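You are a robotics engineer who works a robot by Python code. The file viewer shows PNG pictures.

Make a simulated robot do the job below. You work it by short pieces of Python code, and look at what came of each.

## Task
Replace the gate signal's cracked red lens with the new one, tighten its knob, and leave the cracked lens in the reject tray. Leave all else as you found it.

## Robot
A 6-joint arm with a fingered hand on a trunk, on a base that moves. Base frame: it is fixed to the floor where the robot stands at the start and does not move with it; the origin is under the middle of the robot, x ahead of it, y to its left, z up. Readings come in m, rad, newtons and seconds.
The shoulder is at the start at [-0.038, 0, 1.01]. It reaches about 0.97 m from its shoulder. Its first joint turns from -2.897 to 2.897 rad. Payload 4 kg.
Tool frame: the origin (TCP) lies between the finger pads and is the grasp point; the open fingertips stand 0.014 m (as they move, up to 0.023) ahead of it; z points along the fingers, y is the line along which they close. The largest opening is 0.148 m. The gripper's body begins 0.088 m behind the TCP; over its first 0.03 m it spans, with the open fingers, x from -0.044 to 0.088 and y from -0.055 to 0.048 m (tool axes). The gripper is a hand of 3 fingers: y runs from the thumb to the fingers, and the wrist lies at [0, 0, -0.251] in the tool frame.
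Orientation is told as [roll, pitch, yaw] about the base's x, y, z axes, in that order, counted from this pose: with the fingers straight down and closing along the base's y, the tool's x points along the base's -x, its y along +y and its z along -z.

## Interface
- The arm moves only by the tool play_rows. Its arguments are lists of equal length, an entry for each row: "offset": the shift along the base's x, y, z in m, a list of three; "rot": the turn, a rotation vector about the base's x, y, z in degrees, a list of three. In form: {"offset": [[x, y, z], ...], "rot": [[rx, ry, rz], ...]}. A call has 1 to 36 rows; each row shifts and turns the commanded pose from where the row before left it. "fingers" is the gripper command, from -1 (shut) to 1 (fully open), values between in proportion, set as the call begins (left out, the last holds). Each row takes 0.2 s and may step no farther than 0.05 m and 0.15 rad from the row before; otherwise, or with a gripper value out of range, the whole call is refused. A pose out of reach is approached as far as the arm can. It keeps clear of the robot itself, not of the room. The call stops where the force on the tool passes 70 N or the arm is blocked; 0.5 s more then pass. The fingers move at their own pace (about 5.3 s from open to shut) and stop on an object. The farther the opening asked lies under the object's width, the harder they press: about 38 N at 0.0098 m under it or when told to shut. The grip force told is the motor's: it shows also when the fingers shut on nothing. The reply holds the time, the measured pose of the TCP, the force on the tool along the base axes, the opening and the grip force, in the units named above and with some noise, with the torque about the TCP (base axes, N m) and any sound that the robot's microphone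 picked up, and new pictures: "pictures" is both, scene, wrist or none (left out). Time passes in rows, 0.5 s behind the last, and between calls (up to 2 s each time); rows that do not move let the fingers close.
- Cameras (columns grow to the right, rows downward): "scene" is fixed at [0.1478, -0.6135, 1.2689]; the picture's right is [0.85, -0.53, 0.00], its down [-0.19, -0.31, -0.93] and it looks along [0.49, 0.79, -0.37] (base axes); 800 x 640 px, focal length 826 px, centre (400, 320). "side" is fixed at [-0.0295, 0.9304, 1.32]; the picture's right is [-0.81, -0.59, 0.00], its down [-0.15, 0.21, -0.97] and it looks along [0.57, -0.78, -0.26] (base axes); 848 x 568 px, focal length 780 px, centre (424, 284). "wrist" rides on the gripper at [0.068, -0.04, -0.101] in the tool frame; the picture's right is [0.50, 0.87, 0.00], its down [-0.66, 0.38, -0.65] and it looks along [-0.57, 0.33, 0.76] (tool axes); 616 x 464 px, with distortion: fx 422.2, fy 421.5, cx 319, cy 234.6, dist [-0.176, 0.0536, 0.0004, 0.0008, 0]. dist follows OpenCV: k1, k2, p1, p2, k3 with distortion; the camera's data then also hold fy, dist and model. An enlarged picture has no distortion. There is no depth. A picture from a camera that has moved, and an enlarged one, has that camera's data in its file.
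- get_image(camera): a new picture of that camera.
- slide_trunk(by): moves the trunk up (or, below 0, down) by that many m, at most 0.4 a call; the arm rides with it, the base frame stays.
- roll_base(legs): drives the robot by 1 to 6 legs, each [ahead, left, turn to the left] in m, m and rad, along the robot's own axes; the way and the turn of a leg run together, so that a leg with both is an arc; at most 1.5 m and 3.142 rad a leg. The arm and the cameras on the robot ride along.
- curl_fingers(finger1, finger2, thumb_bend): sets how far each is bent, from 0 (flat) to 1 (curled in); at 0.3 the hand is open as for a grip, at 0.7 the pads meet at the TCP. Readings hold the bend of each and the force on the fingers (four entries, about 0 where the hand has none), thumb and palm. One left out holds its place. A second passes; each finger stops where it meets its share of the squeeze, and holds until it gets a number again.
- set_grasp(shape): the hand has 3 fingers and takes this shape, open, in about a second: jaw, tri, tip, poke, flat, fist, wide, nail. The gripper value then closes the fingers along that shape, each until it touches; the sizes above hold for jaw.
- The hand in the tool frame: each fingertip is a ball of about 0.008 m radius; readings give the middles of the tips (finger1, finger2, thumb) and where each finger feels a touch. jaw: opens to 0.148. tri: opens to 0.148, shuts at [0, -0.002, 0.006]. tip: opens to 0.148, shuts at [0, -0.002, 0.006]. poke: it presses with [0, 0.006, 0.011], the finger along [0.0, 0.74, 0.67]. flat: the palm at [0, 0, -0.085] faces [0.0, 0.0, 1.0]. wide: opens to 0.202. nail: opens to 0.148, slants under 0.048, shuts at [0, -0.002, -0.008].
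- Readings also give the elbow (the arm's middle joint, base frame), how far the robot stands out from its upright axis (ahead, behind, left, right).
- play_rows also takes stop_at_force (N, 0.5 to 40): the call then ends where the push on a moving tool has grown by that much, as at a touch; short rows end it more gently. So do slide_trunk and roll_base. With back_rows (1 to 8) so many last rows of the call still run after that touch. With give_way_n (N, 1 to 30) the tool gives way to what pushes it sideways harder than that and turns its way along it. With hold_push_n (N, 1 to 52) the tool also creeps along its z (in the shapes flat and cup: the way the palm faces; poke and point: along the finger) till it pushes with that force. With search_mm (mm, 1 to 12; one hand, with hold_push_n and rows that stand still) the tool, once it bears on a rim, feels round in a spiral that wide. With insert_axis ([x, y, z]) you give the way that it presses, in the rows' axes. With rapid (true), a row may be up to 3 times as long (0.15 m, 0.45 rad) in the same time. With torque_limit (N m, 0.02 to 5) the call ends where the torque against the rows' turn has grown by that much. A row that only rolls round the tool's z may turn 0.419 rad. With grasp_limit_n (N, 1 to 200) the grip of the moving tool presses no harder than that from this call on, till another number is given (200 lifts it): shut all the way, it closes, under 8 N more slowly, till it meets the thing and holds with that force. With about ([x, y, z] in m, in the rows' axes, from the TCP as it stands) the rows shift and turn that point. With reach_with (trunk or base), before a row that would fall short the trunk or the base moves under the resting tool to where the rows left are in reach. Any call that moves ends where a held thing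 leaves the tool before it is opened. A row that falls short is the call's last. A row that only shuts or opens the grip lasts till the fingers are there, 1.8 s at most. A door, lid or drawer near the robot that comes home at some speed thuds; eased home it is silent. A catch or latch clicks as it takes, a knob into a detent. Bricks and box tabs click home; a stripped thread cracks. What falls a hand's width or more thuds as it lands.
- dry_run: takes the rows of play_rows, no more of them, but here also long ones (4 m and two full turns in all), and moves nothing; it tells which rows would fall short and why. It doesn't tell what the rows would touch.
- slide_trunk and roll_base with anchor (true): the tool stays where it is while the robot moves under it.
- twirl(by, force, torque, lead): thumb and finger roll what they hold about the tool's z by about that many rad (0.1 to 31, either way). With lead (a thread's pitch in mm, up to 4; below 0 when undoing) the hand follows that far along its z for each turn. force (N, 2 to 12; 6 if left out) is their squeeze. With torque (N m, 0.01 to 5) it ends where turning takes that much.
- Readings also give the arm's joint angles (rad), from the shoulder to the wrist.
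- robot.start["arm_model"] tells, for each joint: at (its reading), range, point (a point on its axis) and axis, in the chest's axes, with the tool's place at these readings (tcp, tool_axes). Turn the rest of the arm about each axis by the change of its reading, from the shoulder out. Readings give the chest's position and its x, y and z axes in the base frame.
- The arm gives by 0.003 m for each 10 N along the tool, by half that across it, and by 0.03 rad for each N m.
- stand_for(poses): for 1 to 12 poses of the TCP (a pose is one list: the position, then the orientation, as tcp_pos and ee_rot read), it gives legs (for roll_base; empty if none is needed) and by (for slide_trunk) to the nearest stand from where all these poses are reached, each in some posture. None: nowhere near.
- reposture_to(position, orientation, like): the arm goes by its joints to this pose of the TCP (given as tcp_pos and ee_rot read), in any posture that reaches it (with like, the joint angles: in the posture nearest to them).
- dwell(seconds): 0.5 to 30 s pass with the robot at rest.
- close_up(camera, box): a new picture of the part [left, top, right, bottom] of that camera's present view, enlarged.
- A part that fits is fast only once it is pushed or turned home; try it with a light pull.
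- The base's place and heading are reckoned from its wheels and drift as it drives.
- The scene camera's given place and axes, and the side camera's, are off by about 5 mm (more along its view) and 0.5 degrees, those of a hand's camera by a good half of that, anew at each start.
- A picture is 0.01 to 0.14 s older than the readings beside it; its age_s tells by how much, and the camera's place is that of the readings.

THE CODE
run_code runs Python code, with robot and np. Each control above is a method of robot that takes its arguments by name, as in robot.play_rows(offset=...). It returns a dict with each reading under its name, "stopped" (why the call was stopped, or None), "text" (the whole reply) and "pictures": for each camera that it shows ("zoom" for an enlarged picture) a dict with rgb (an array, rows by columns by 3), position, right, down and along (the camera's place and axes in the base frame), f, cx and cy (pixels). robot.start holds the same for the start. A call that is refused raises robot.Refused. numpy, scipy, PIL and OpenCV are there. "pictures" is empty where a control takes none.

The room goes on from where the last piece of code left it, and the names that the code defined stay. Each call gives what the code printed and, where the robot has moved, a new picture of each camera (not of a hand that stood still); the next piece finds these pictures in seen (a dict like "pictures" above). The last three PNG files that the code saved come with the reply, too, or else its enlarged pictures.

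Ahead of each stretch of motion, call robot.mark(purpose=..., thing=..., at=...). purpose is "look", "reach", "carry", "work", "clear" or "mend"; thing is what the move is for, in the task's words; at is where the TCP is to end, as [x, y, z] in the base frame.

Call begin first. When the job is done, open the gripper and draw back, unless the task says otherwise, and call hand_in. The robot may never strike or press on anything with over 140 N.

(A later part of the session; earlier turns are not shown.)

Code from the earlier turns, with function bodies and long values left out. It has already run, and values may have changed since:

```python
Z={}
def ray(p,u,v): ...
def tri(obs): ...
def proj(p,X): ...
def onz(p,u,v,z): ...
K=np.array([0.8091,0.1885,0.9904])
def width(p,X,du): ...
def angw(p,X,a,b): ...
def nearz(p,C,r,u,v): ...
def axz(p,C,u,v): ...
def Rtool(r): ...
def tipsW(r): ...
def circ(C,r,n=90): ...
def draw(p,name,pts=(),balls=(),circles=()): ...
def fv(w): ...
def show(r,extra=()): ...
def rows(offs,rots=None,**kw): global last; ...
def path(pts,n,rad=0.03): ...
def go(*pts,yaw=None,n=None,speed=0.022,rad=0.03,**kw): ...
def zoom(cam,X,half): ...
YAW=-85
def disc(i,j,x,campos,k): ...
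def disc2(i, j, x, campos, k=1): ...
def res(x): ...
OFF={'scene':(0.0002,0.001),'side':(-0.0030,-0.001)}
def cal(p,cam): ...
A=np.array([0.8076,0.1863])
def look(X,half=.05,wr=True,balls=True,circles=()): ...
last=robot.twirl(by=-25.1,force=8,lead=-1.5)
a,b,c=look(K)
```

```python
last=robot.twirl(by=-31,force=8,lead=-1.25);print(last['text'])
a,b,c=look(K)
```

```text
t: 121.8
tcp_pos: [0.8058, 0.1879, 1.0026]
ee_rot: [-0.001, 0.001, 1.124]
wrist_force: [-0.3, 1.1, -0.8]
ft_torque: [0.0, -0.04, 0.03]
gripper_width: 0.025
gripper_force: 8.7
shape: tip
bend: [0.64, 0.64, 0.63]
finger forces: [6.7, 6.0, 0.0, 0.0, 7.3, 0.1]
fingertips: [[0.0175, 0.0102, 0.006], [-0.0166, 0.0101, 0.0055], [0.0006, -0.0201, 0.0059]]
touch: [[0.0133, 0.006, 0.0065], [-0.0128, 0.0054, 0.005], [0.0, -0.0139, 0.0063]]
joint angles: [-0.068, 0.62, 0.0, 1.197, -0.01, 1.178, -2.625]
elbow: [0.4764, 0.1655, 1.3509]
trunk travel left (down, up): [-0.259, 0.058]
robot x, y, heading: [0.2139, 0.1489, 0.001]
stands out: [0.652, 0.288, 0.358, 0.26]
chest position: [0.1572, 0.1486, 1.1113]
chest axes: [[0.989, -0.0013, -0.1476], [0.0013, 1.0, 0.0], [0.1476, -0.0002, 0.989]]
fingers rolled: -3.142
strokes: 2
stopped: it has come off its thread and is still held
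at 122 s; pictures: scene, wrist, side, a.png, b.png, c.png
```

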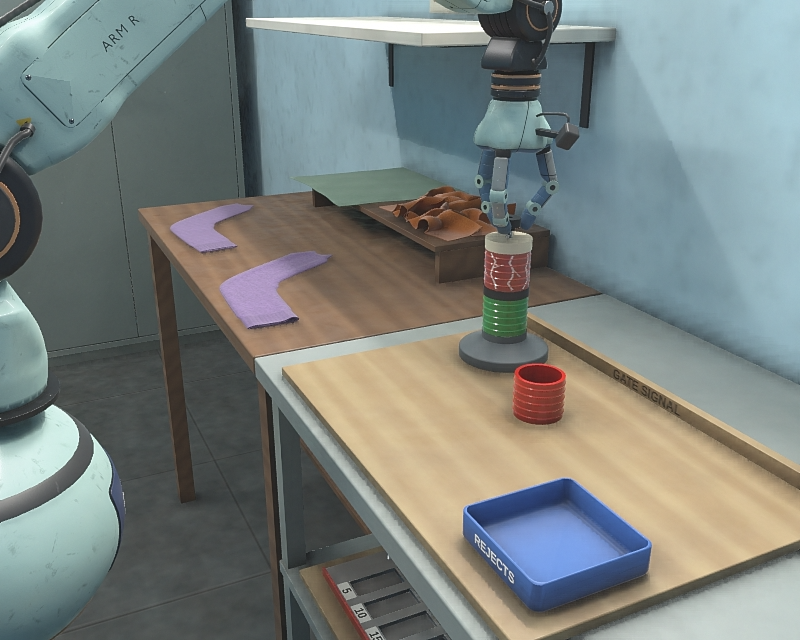

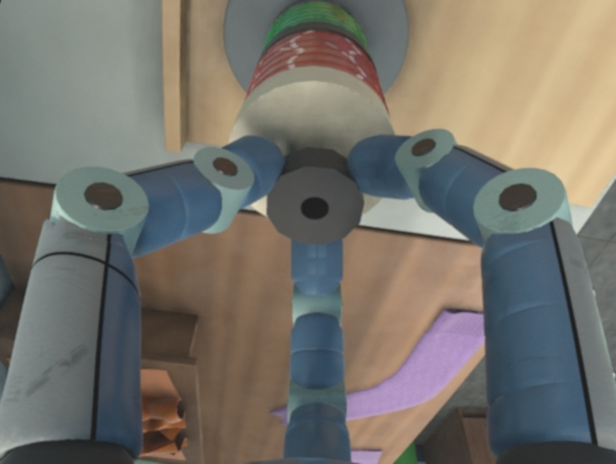

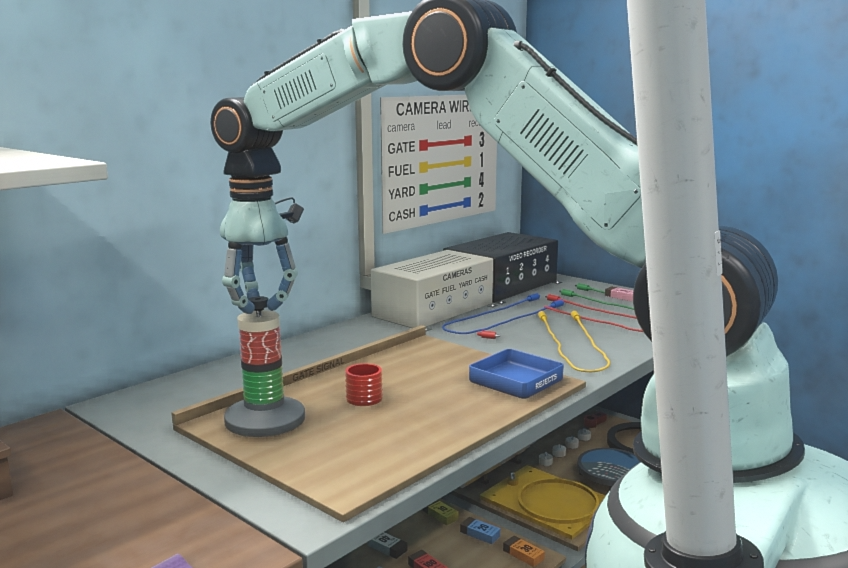

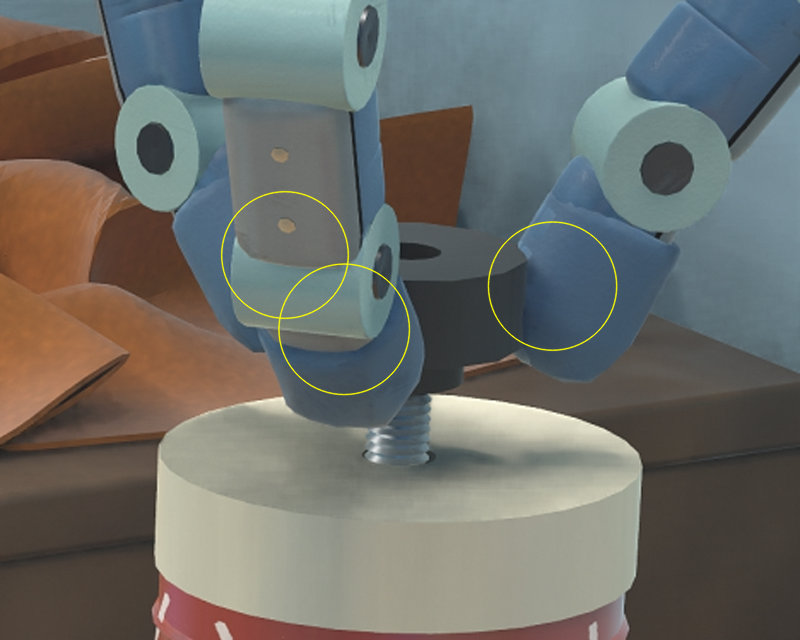

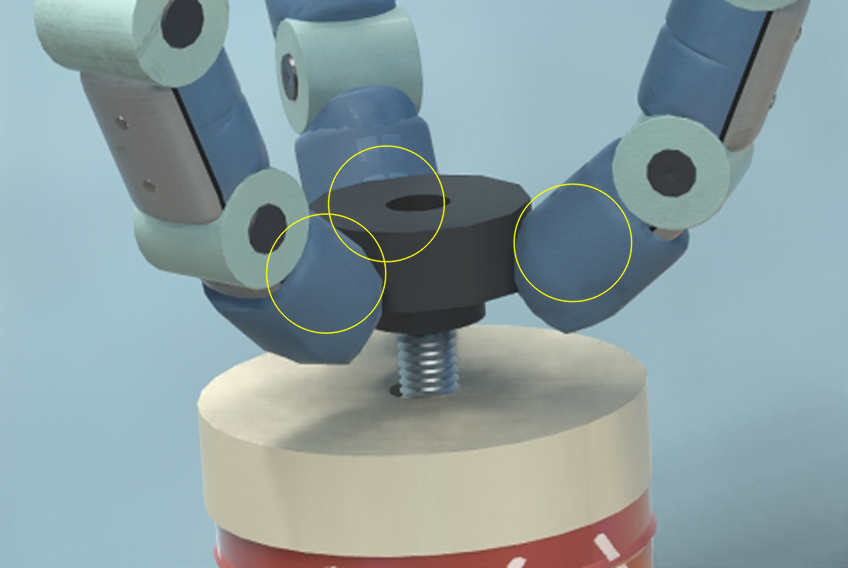

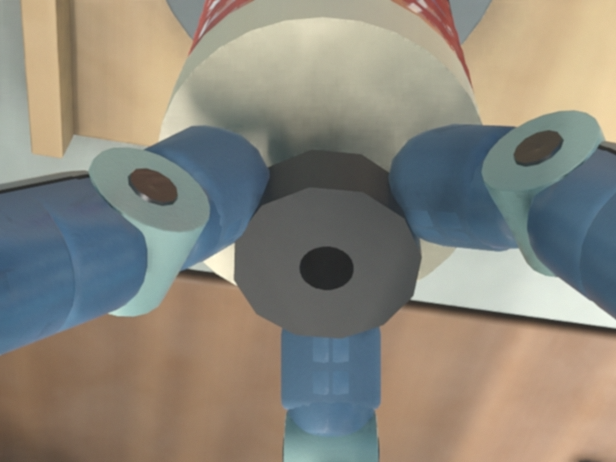

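```python
KP=np.array([0.675,0.245])
robot.mark(purpose='carry',thing='knob of the gate signal',at=[KP[0],KP[1],0.8255])
r=rows([[0,0,.003],[0,0,.004],[0,0,.005],[0,0,.005]],stop_at_force=6)
if not r['stopped']:
    a,b,c=look(K+[0,0,.005],balls=False)
    Z['s_rod'],Z['d_rod'],Z['w_knobheld']=a,b,c;Lrod=last
    p=np.array(last['tcp_pos'])
    go(p+[0,0,.012],[KP[0],KP[1],p[2]+.005],[KP[0],KP[1],0.836],yaw=YAW,n=30,rad=0.06)
```

```text
t: 123.1 | tcp_pos: [0.807, 0.1869, 1.0199] | ee_rot: [-0.001, 0.001, 1.124] | wrist_force: [0.3, 0.0, -0.1] | ft_torque: [0.03, -0.02, -0.01] | gripper_width: 0.0261 | gripper_force: 37.8 | bend: [0.65, 0.65, 0.63] | finger forces: [33.0, 32.9, 0.1, 0.0, 36.9, 0.0] | fingertips: [[0.0144, 0.0107, 0.005], [-0.0148, 0.0105, 0.0031], [0.0, -0.0187, 0.0033]] | touch: [[0.0125, 0.0076, 0.0054], [-0.0118, 0.0069, 0.0037], [-0.0006, -0.0149, 0.0046]] | joint angles: [-0.068, 0.604, 0.0, 1.175, -0.01, 1.216, -2.625] | joints allow a turn about the tool's z of: [5.585, -0.349]
t: 129.3 | tcp_pos: [0.6748, 0.2456, 0.8355] | ee_rot: [0.003, 0.0, -1.482] | wrist_force: [-0.8, -0.2, -0.5] | ft_torque: [0.02, 0.02, -0.03] | gripper_width: 0.0264 | gripper_force: 37.9 | bend: [0.65, 0.65, 0.63] | finger forces: [33.2, 32.1, 0.0, 0.0, 40.0, 0.0] | fingertips: [[0.0162, 0.0102, 0.0039], [-0.0152, 0.0102, 0.0039], [0.0005, -0.0192, 0.0043]] | touch: [[0.0127, 0.0071, 0.0052], [-0.0123, 0.0071, 0.0034], [-0.0001, -0.014, 0.0043]] | joint angles: [-0.199, 0.593, 0.0, 1.841, -0.052, 0.559, 0.152] | joints allow a turn about the tool's z of: [2.793, -3.142]
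at 129 s; pictures: scene, wrist, side, a.png, b.png, c.png
```

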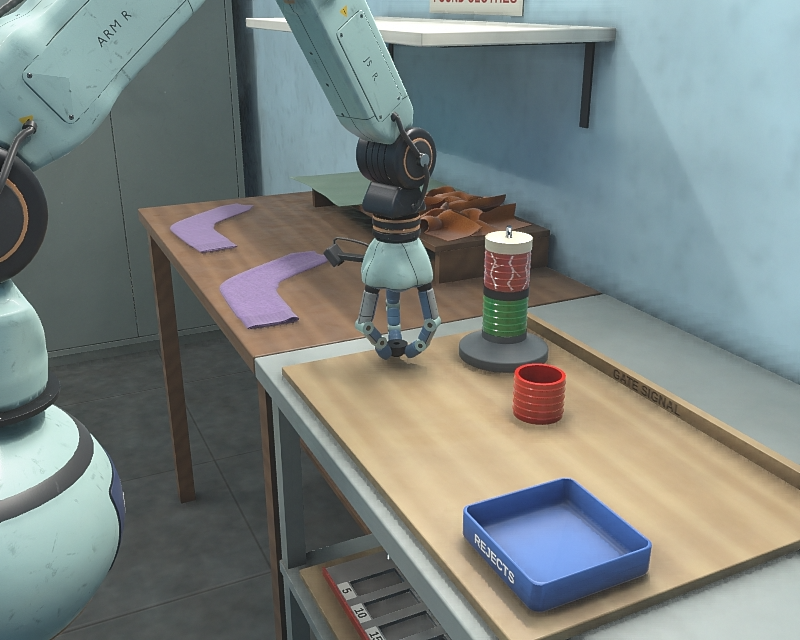

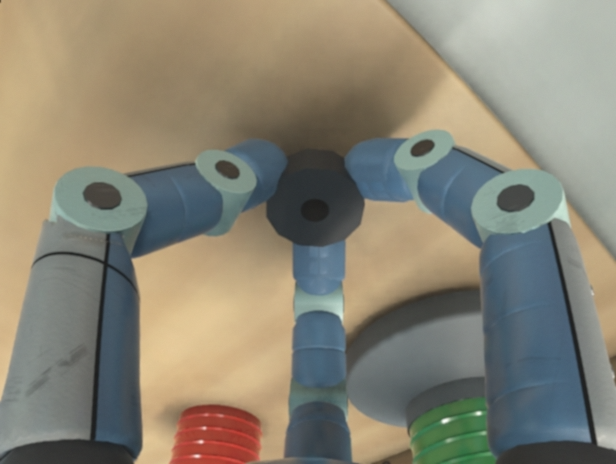

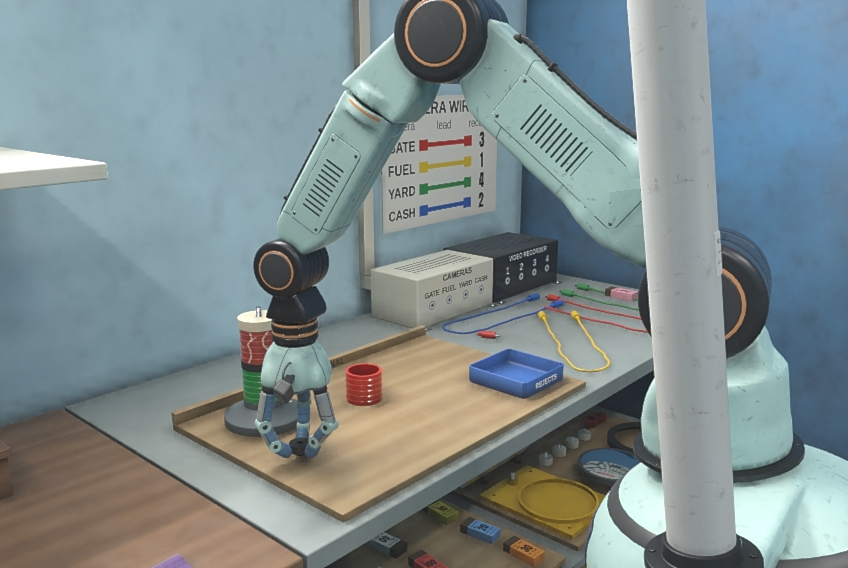

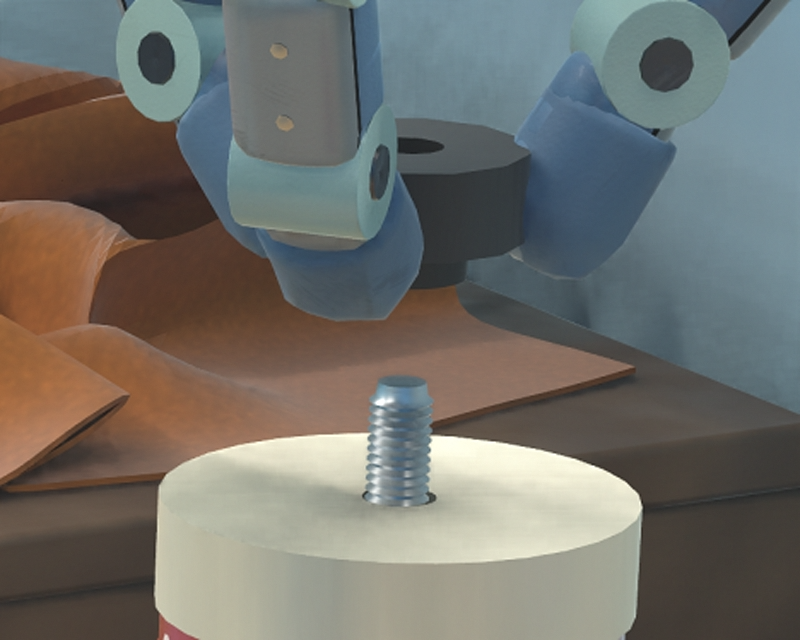

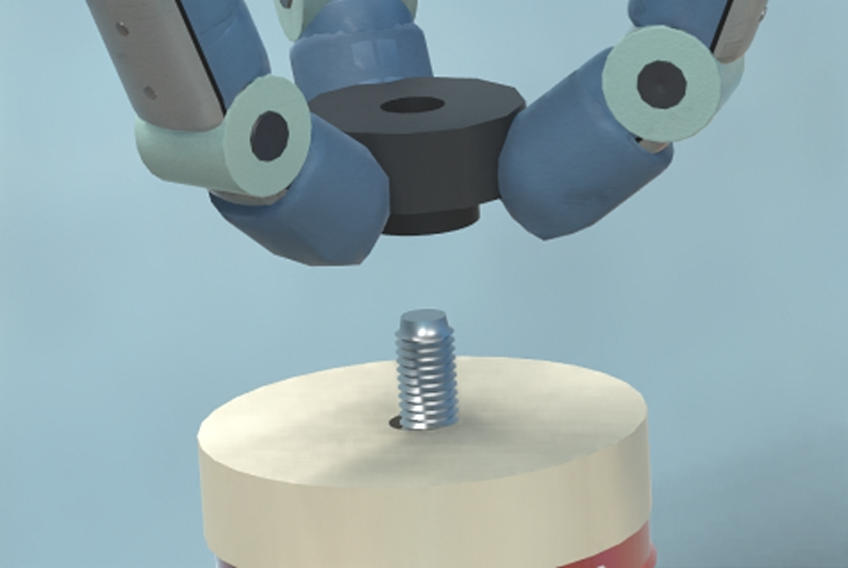

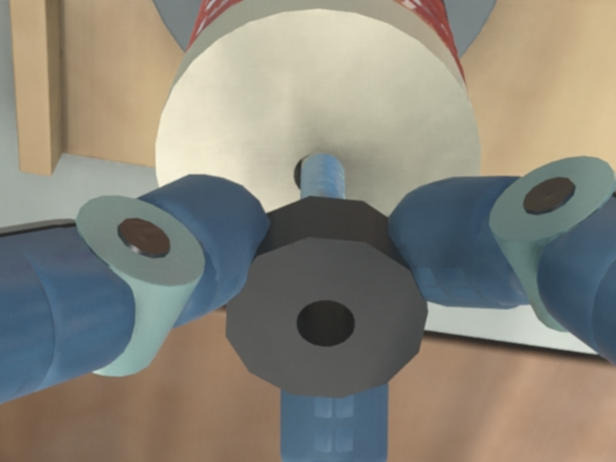

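```python
r=rows([[0,0,-.003],[0,0,-.002],[0,0,-.002]]+[[0,0,-.001]]*9,stop_at_force=2.5,grasp_limit_n=10)
print(r['stopped'])
KPz=last['tcp_pos'][2]
a,b,c=look([KP[0],KP[1],.82],balls=False,wr=False)
```

```text
t: 131.3 | tcp_pos: [0.6734, 0.2454, 0.827] | ee_rot: [0.003, 0.0, -1.482] | wrist_force: [0.0, -0.4, 1.1] | ft_torque: [0.01, 0.04, -0.02] | gripper_width: 0.0263 | gripper_force: 9.8 | bend: [0.65, 0.65, 0.62] | finger forces: [7.5, 7.4, 0.0, 0.0, 12.9, 0.0] | fingertips: [[0.017, 0.0066, 0.0048], [-0.0174, 0.0079, 0.0051], [0.0, -0.0229, 0.0057]] | touch: [[0.0132, 0.0036, 0.0054], [-0.0129, 0.0031, 0.0056], [-0.0001, -0.0174, 0.0065]] | joint angles: [-0.199, 0.611, 0.0, 1.841, -0.054, 0.541, 0.152] | joints allow a turn about the tool's z of: [2.793, -3.142] | stopped in row 8: the force on the tool changed by as much as was asked; the commanded pose now lies on the row's line, as far along as the tool got
stopped in row 8: the force on the tool changed by as much as was asked; the commanded pose now lies on the row's line, as far along as the tool got
at 131 s; pictures: scene, wrist, side, a.png, b.png
```

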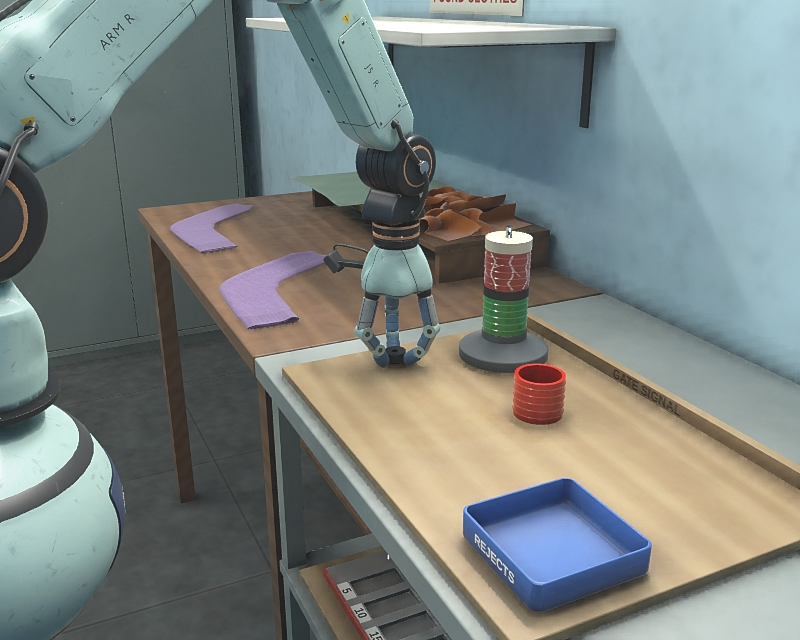

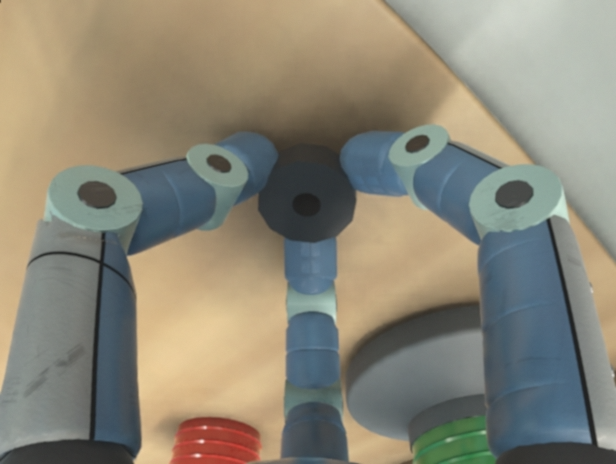

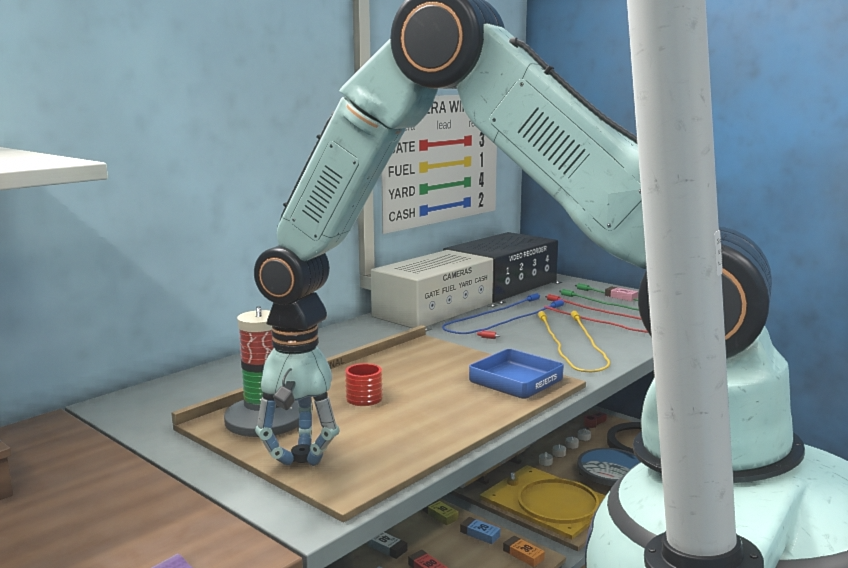

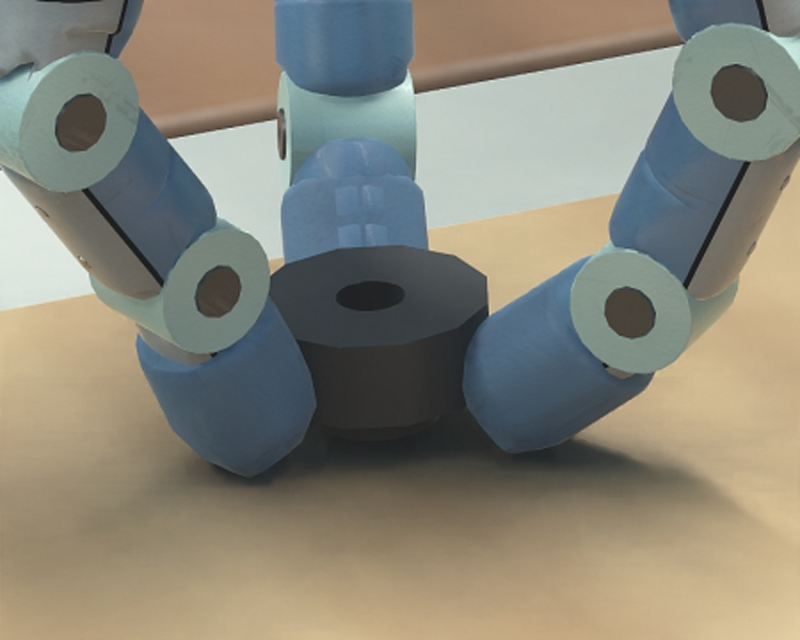

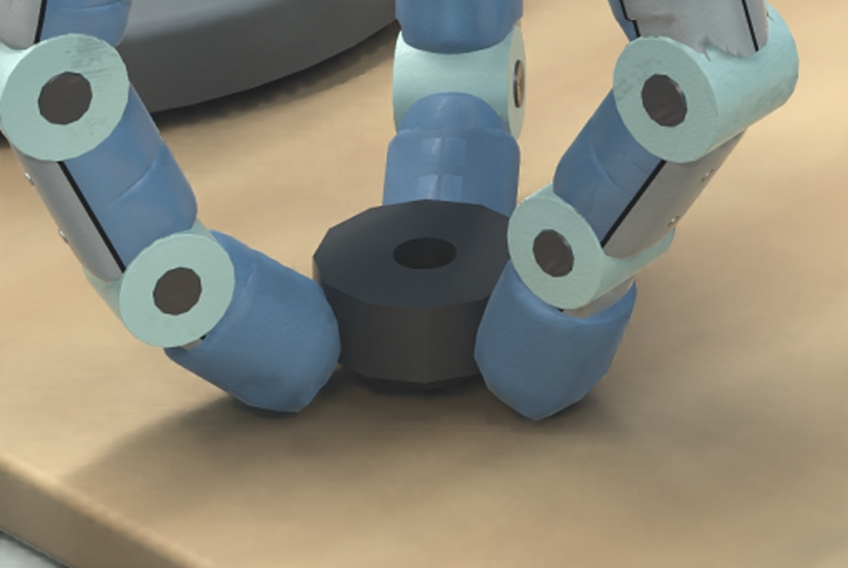

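```python
print('knob park',tri([(a,370,296),(b,425,253)]))
print('rod top',tri([(Z['s_rod'],402,381),(Z['d_rod'],423.5,315)]))
print('cap top',tri([(Z['s_rod'],400,497),(Z['d_rod'],423,421)]))
robot.mark(purpose='clear',thing='knob of the gate signal',at=[KP[0],KP[1],0.86])
rows([[0,0,0]],fingers=fv(0.042))
A=np.array([0.8070,0.1874])
robot.mark(purpose='reach',thing='cap of the gate signal',at=[A[0],A[1],0.976])
p=np.array(last['tcp_pos'])
go([p[0],p[1],1.035],[A[0],A[1],1.035],[A[0],A[1],0.995],yaw=YAW,n=20,rad=0.06,fingers=fv(0.080))
a,b,c=look([A[0],A[1],.975],half=.065)
```

```text
knob park (array([0.67037274, 0.24536648, 0.82548417]), [array([0.0001, 0.    , 0.0001]), array([-0.0001, -0.    , -0.0001])])
rod top (array([0.80717573, 0.1872863 , 0.99017603]), [array([0.0001, 0.    , 0.0001]), array([-0.0001, -0.    , -0.0001])])
cap top (array([0.80809687, 0.18765138, 0.97494727]), [array([0.0001, 0.    , 0.0001]), array([-0.0001, -0.    , -0.0001])])
t: 132.6 | tcp_pos: [0.6733, 0.2453, 0.8267] | ee_rot: [0.003, 0.0, -1.482] | wrist_force: [-0.5, -0.6, 0.4] | mean force: [0.07, 0.02, 0.96] | ft_torque: [0.0, -0.02, -0.03] | gripper_width: 0.0453 | gripper_force: 9.5 | bend: [0.6, 0.6, 0.57] | finger forces: [0.0, 0.0, 0.1, 0.1, 0.0, 0.1] | fingertips: [[0.025, 0.0144, 0.0047], [-0.0243, 0.0132, 0.0051], [-0.0002, -0.0313, 0.0045]] | joint angles: [-0.199, 0.611, 0.0, 1.841, -0.056, 0.539, 0.154] | joints allow a turn about the tool's z of: [2.793, -3.142]
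t: 136.9 | tcp_pos: [0.8067, 0.1867, 0.9968] | ee_rot: [-0.002, 0.004, -1.482] | wrist_force: [0.1, 0.0, 0.0] | ft_torque: [-0.02, 0.02, -0.03] | gripper_width: 0.0798 | gripper_force: 0.1 | bend: [0.49, 0.49, 0.48] | finger forces: [0.0, 0.1, 0.0, 0.1, 0.0, 0.0] | fingertips: [[0.0413, 0.023, 0.0048], [-0.0407, 0.0246, 0.0057], [0.0004, -0.0481, 0.0059]] | joint angles: [-0.066, 0.63, 0.0, 1.199, -0.007, 1.166, -0.023] | joints allow a turn about the tool's z of: [2.967, -2.967]
at 137 s; pictures: scene, wrist, side, a.png, b.png, c.png
```

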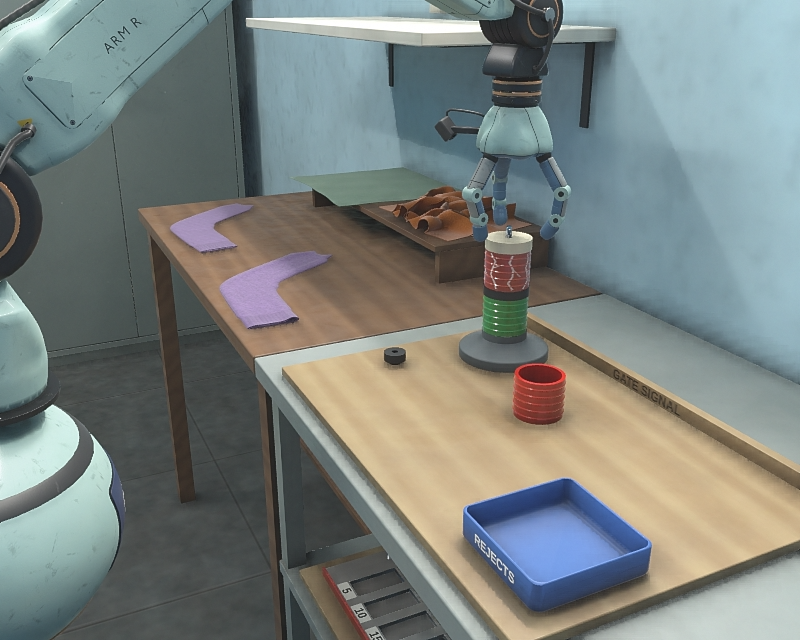

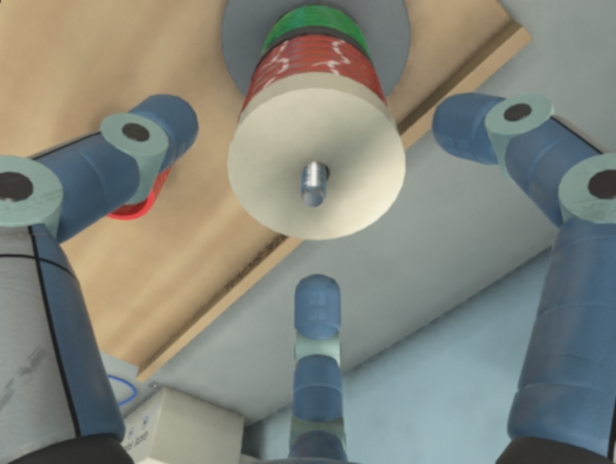

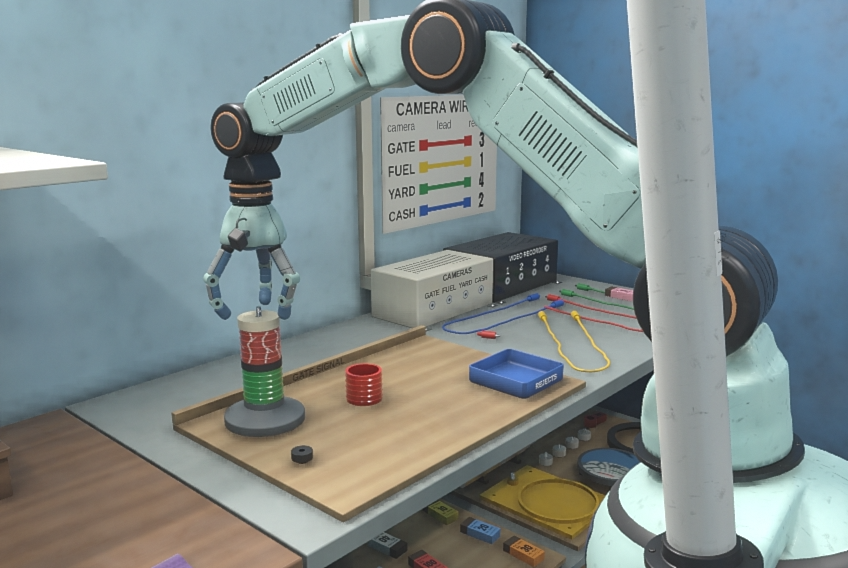

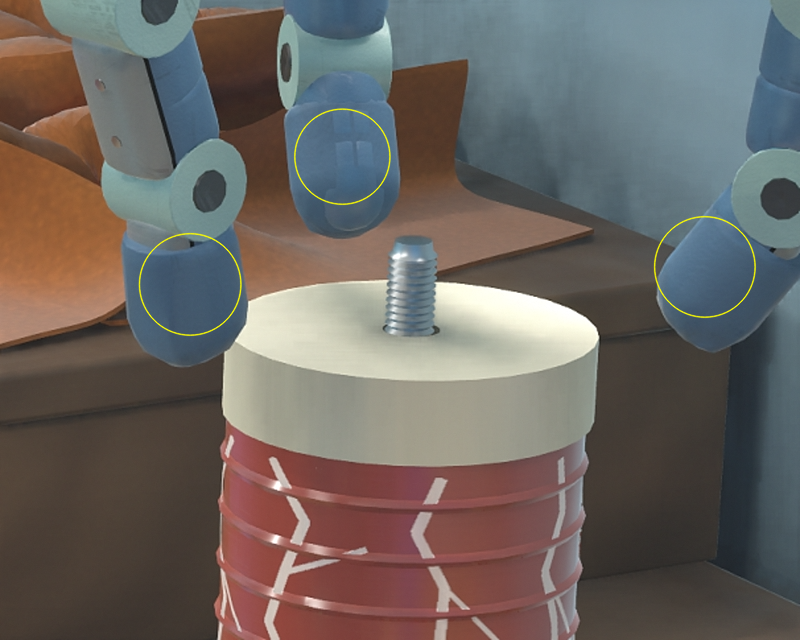

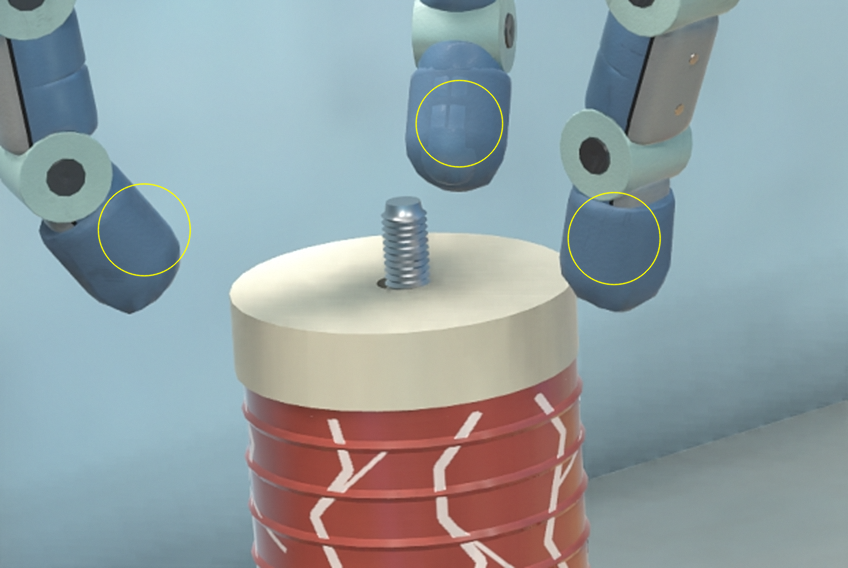

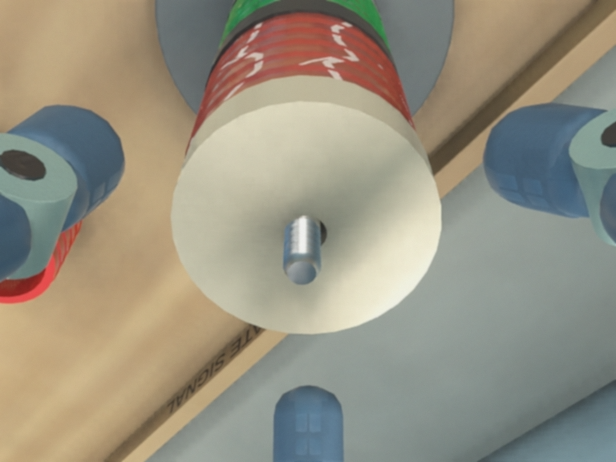

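```python
rows([[0,0,-.004],[0.0003,0,-.006],[0.0002,0,-.006],[0,0,-.0035]],fingers=fv(0.068))
rows([[0,0,0]],fingers=fv(0.054),grasp_limit_n=20)
a,b,c=look([A[0],A[1],.975],half=.065)
```

```text
t: 138.2 | tcp_pos: [0.8073, 0.1882, 0.9753] | ee_rot: [-0.002, 0.004, -1.482] | wrist_force: [-0.3, 0.0, 0.8] | ft_torque: [0.02, 0.03, -0.02] | gripper_width: 0.068 | gripper_force: 0.0 | bend: [0.52, 0.52, 0.51] | finger forces: [0.1, 0.0, 0.0, 0.0, 0.1, 0.1] | fingertips: [[0.036, 0.0209, 0.0061], [-0.0365, 0.0211, 0.0056], [0.0008, -0.0422, 0.0064]] | joint angles: [-0.066, 0.653, 0.0, 1.218, -0.007, 1.124, -0.021] | joints allow a turn about the tool's z of: [2.967, -2.967]
t: 139.5 | tcp_pos: [0.8072, 0.1883, 0.9753] | ee_rot: [-0.002, 0.004, -1.482] | wrist_force: [-1.0, -0.6, -0.7] | mean force: [-0.15, -0.33, 0.0] | ft_torque: [0.01, 0.02, 0.0] | gripper_width: 0.0572 | gripper_force: 11.6 | bend: [0.56, 0.56, 0.54] | finger forces: [11.6, 11.7, 0.0, 0.0, 11.5, 0.1] | fingertips: [[0.0301, 0.0165, 0.0053], [-0.03, 0.0164, 0.0048], [-0.0004, -0.0348, 0.0047]] | touch: [[0.0259, 0.0157, 0.0049], [-0.0261, 0.015, 0.0057], [-0.0004, -0.0303, 0.0049]] | joint angles: [-0.066, 0.653, 0.0, 1.218, -0.007, 1.124, -0.021] | joints allow a turn about the tool's z of: [2.967, -2.967]
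at 139 s; pictures: scene, wrist, side, a.png, b.png, c.png
```

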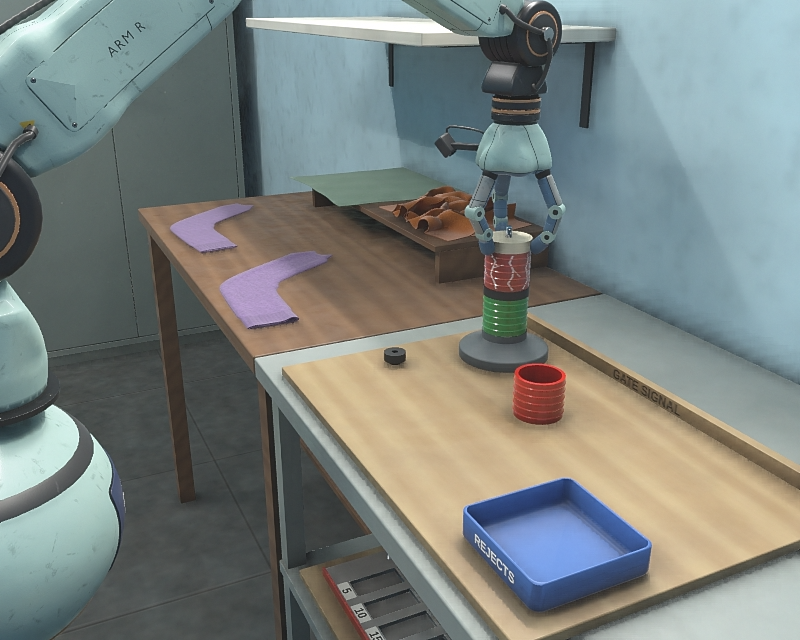

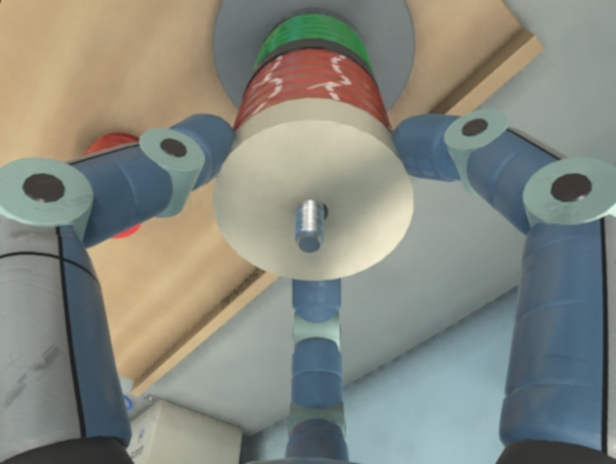

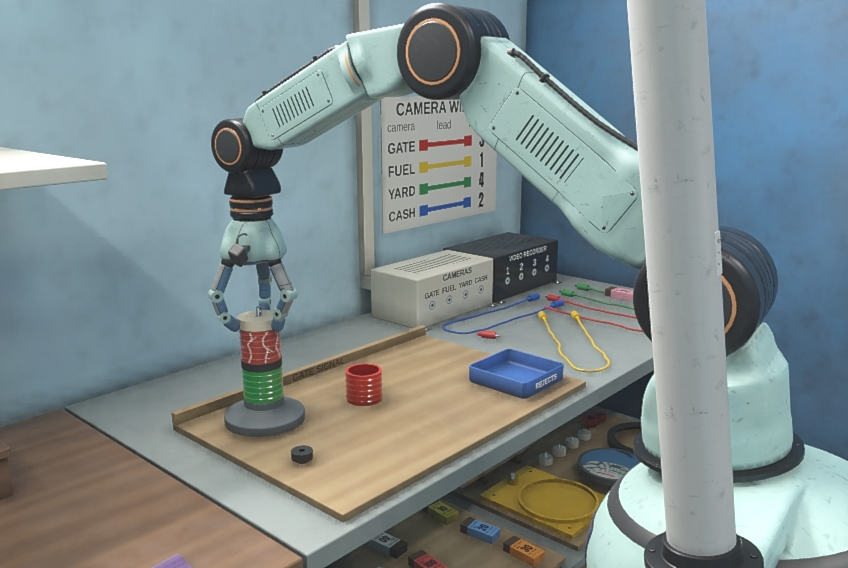

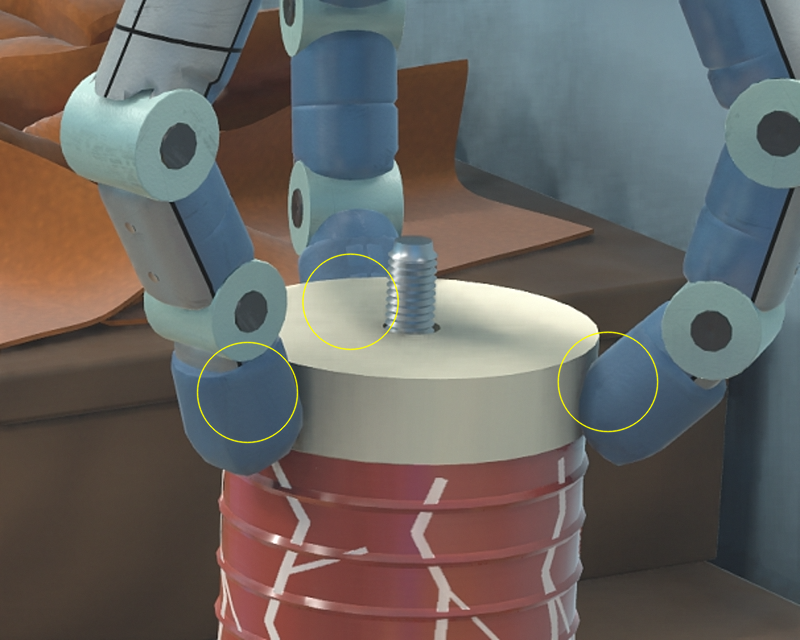

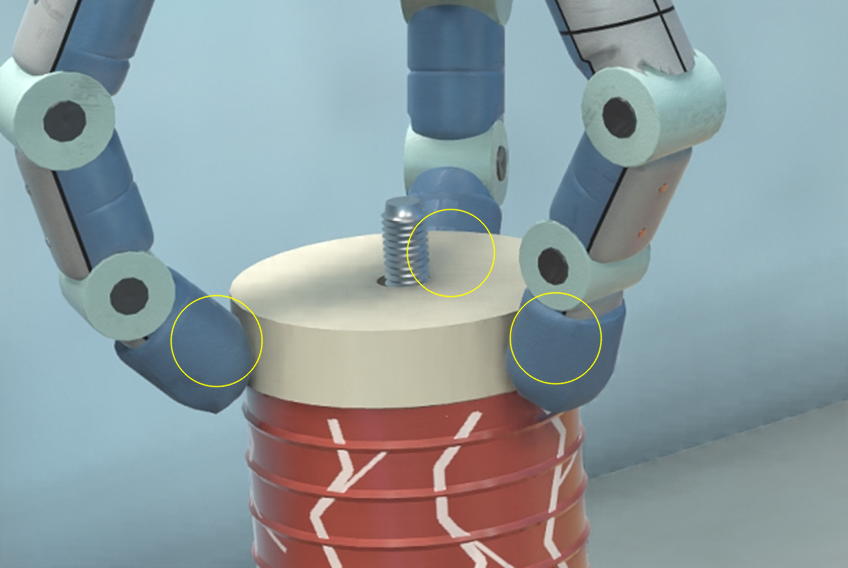

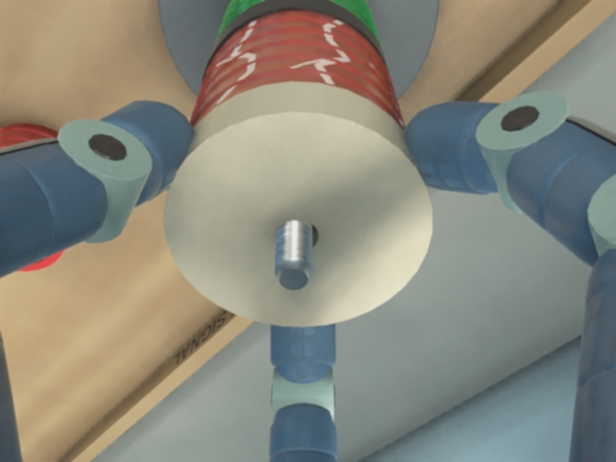

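```python
CP=np.array([0.655,0.125])
robot.mark(purpose='carry',thing='cap of the gate signal',at=[CP[0],CP[1],0.828])
r=rows([[-.0005,-.0002,.003]]+[[0,0,.005]]*8,stop_at_force=6)
a,b,c=look([A[0],A[1],.985],half=.065,balls=False)
Z['s_capup'],Z['d_capup'],Z['w_capup']=a,b,c;Lcap=last
```

```text
t: 141.7 | tcp_pos: [0.808, 0.1884, 1.0175] | ee_rot: [-0.001, 0.004, -1.482] | wrist_force: [-1.1, -0.4, 0.3] | ft_torque: [0.02, -0.01, -0.01] | gripper_width: 0.0572 | gripper_force: 10.7 | bend: [0.56, 0.56, 0.54] | finger forces: [8.8, 8.8, 0.0, 0.1, 8.3, 0.0] | fingertips: [[0.0301, 0.0165, 0.0053], [-0.0301, 0.0179, 0.0049], [-0.0002, -0.036, 0.0054]] | touch: [[0.0248, 0.0155, 0.0053], [-0.0253, 0.0154, 0.0046], [-0.0004, -0.0302, 0.0056]] | joint angles: [-0.066, 0.611, 0.0, 1.166, -0.007, 1.216, -0.021] | joints allow a turn about the tool's z of: [2.967, -2.967]
at 142 s; pictures: scene, wrist, side, a.png, b.png, c.png
```

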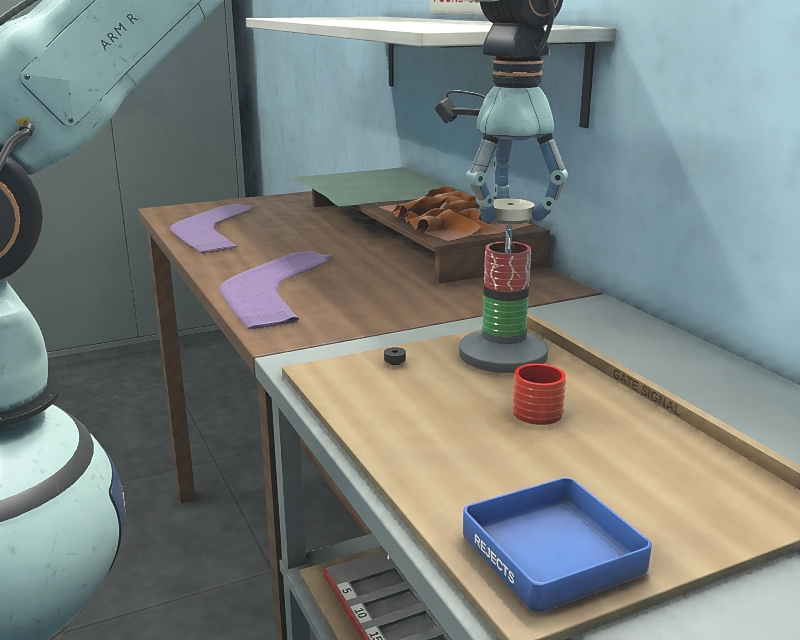

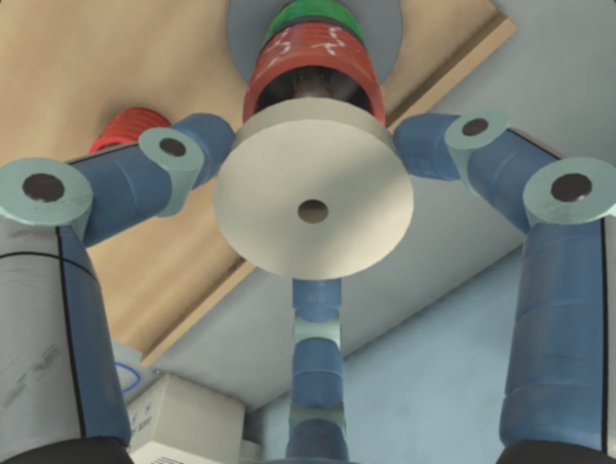

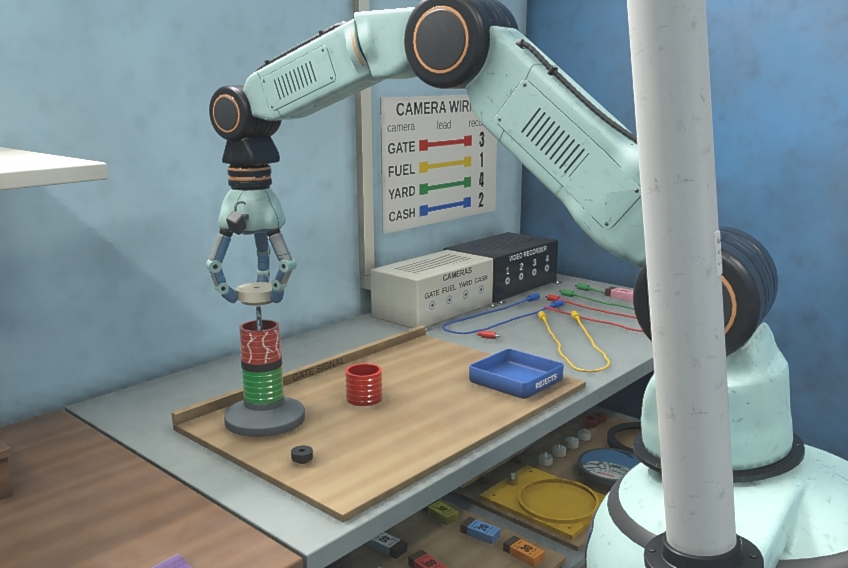

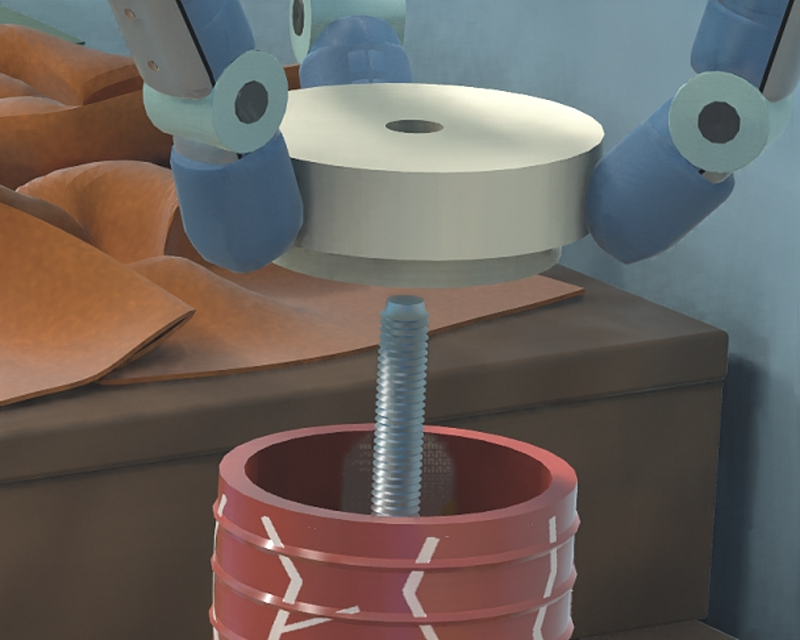

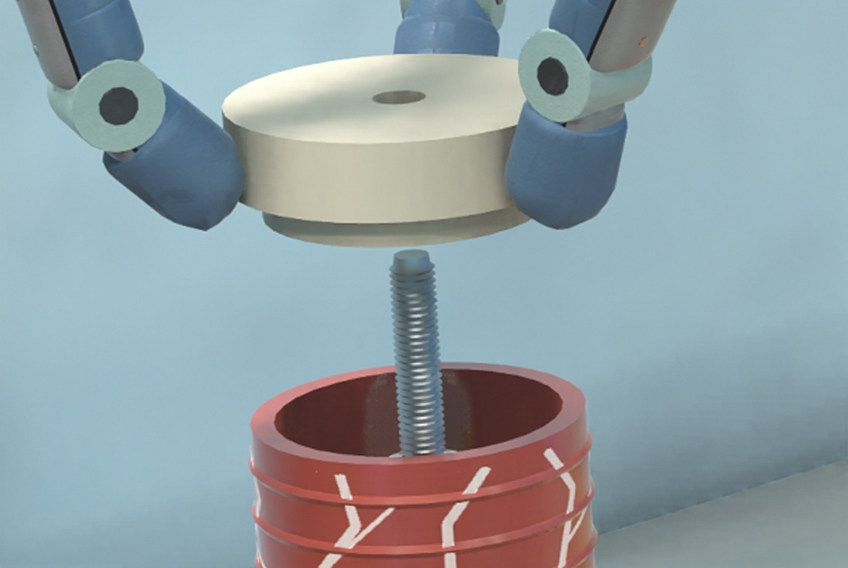

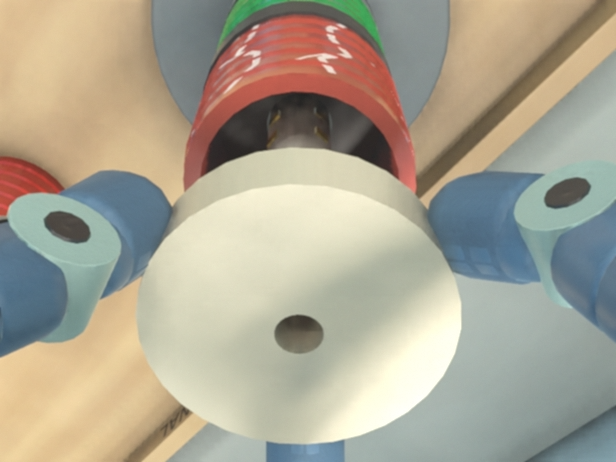

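```python
print('cap hole',tri([(a,414.5,126.5),(b,399,97)]))
print('old lens top',tri([(a,398,475),(b,418,413)]))
p=np.array(last['tcp_pos'])
go(p+[0,0,.015],[CP[0],CP[1],p[2]+.01],[CP[0],CP[1],0.836],yaw=YAW,n=17,rad=0.07)
r=rows([[0,0,-.003],[0,0,-.002]]+[[0,0,-.001]]*9,stop_at_force=2.5)
CPz=last['tcp_pos']
a,b,c=look([CP[0],CP[1],.825],half=.065,balls=False,wr=False)
```

```text
cap hole (array([0.8075546 , 0.18764296, 1.01877406]), [array([0.0001, 0.    , 0.0002]), array([-0.0001, -0.    , -0.0002])])
old lens top (array([0.8076036 , 0.18740513, 0.96063331]), [array([0.0001, 0.    , 0.0002]), array([-0.0001, -0.    , -0.0002])])
t: 145.5 | tcp_pos: [0.6551, 0.1247, 0.837] | ee_rot: [-0.002, -0.002, -1.483] | wrist_force: [0.8, -0.1, 0.3] | ft_torque: [0.01, 0.0, 0.04] | gripper_width: 0.0572 | gripper_force: 10.1 | bend: [0.56, 0.56, 0.54] | finger forces: [8.8, 8.8, 0.0, 0.1, 8.4, 0.0] | fingertips: [[0.0301, 0.0165, 0.0053], [-0.0301, 0.0179, 0.0049], [-0.0002, -0.036, 0.0054]] | touch: [[0.0248, 0.0155, 0.006], [-0.0256, 0.0158, 0.0047], [-0.001, -0.0297, 0.0045]] | joint angles: [0.049, 0.545, 0.0, 1.943, 0.009, 0.508, -0.147] | joints allow a turn about the tool's z of: [3.142, -2.793]
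t: 147.6 | tcp_pos: [0.6552, 0.1241, 0.8288] | ee_rot: [-0.002, -0.002, -1.483] | wrist_force: [0.9, -0.3, 0.6] | ft_torque: [0.02, 0.03, 0.05] | gripper_width: 0.0572 | gripper_force: 10.5 | bend: [0.56, 0.56, 0.54] | finger forces: [9.1, 9.6, 0.0, 0.1, 8.9, 0.0] | fingertips: [[0.0301, 0.0165, 0.0053], [-0.0301, 0.0179, 0.0049], [-0.0002, -0.036, 0.0054]] | touch: [[0.0257, 0.0159, 0.0058], [-0.0257, 0.0148, 0.0048], [0.0006, -0.0306, 0.0053]] | joint angles: [0.049, 0.564, 0.0, 1.941, 0.01, 0.49, -0.148] | joints allow a turn about the tool's z of: [3.142, -2.793] | stopped in row 8: the force on the tool changed by as much as was asked; the commanded pose now lies on the row's line, as far along as the tool got
at 148 s; pictures: scene, wrist, side, a.png, b.png
```

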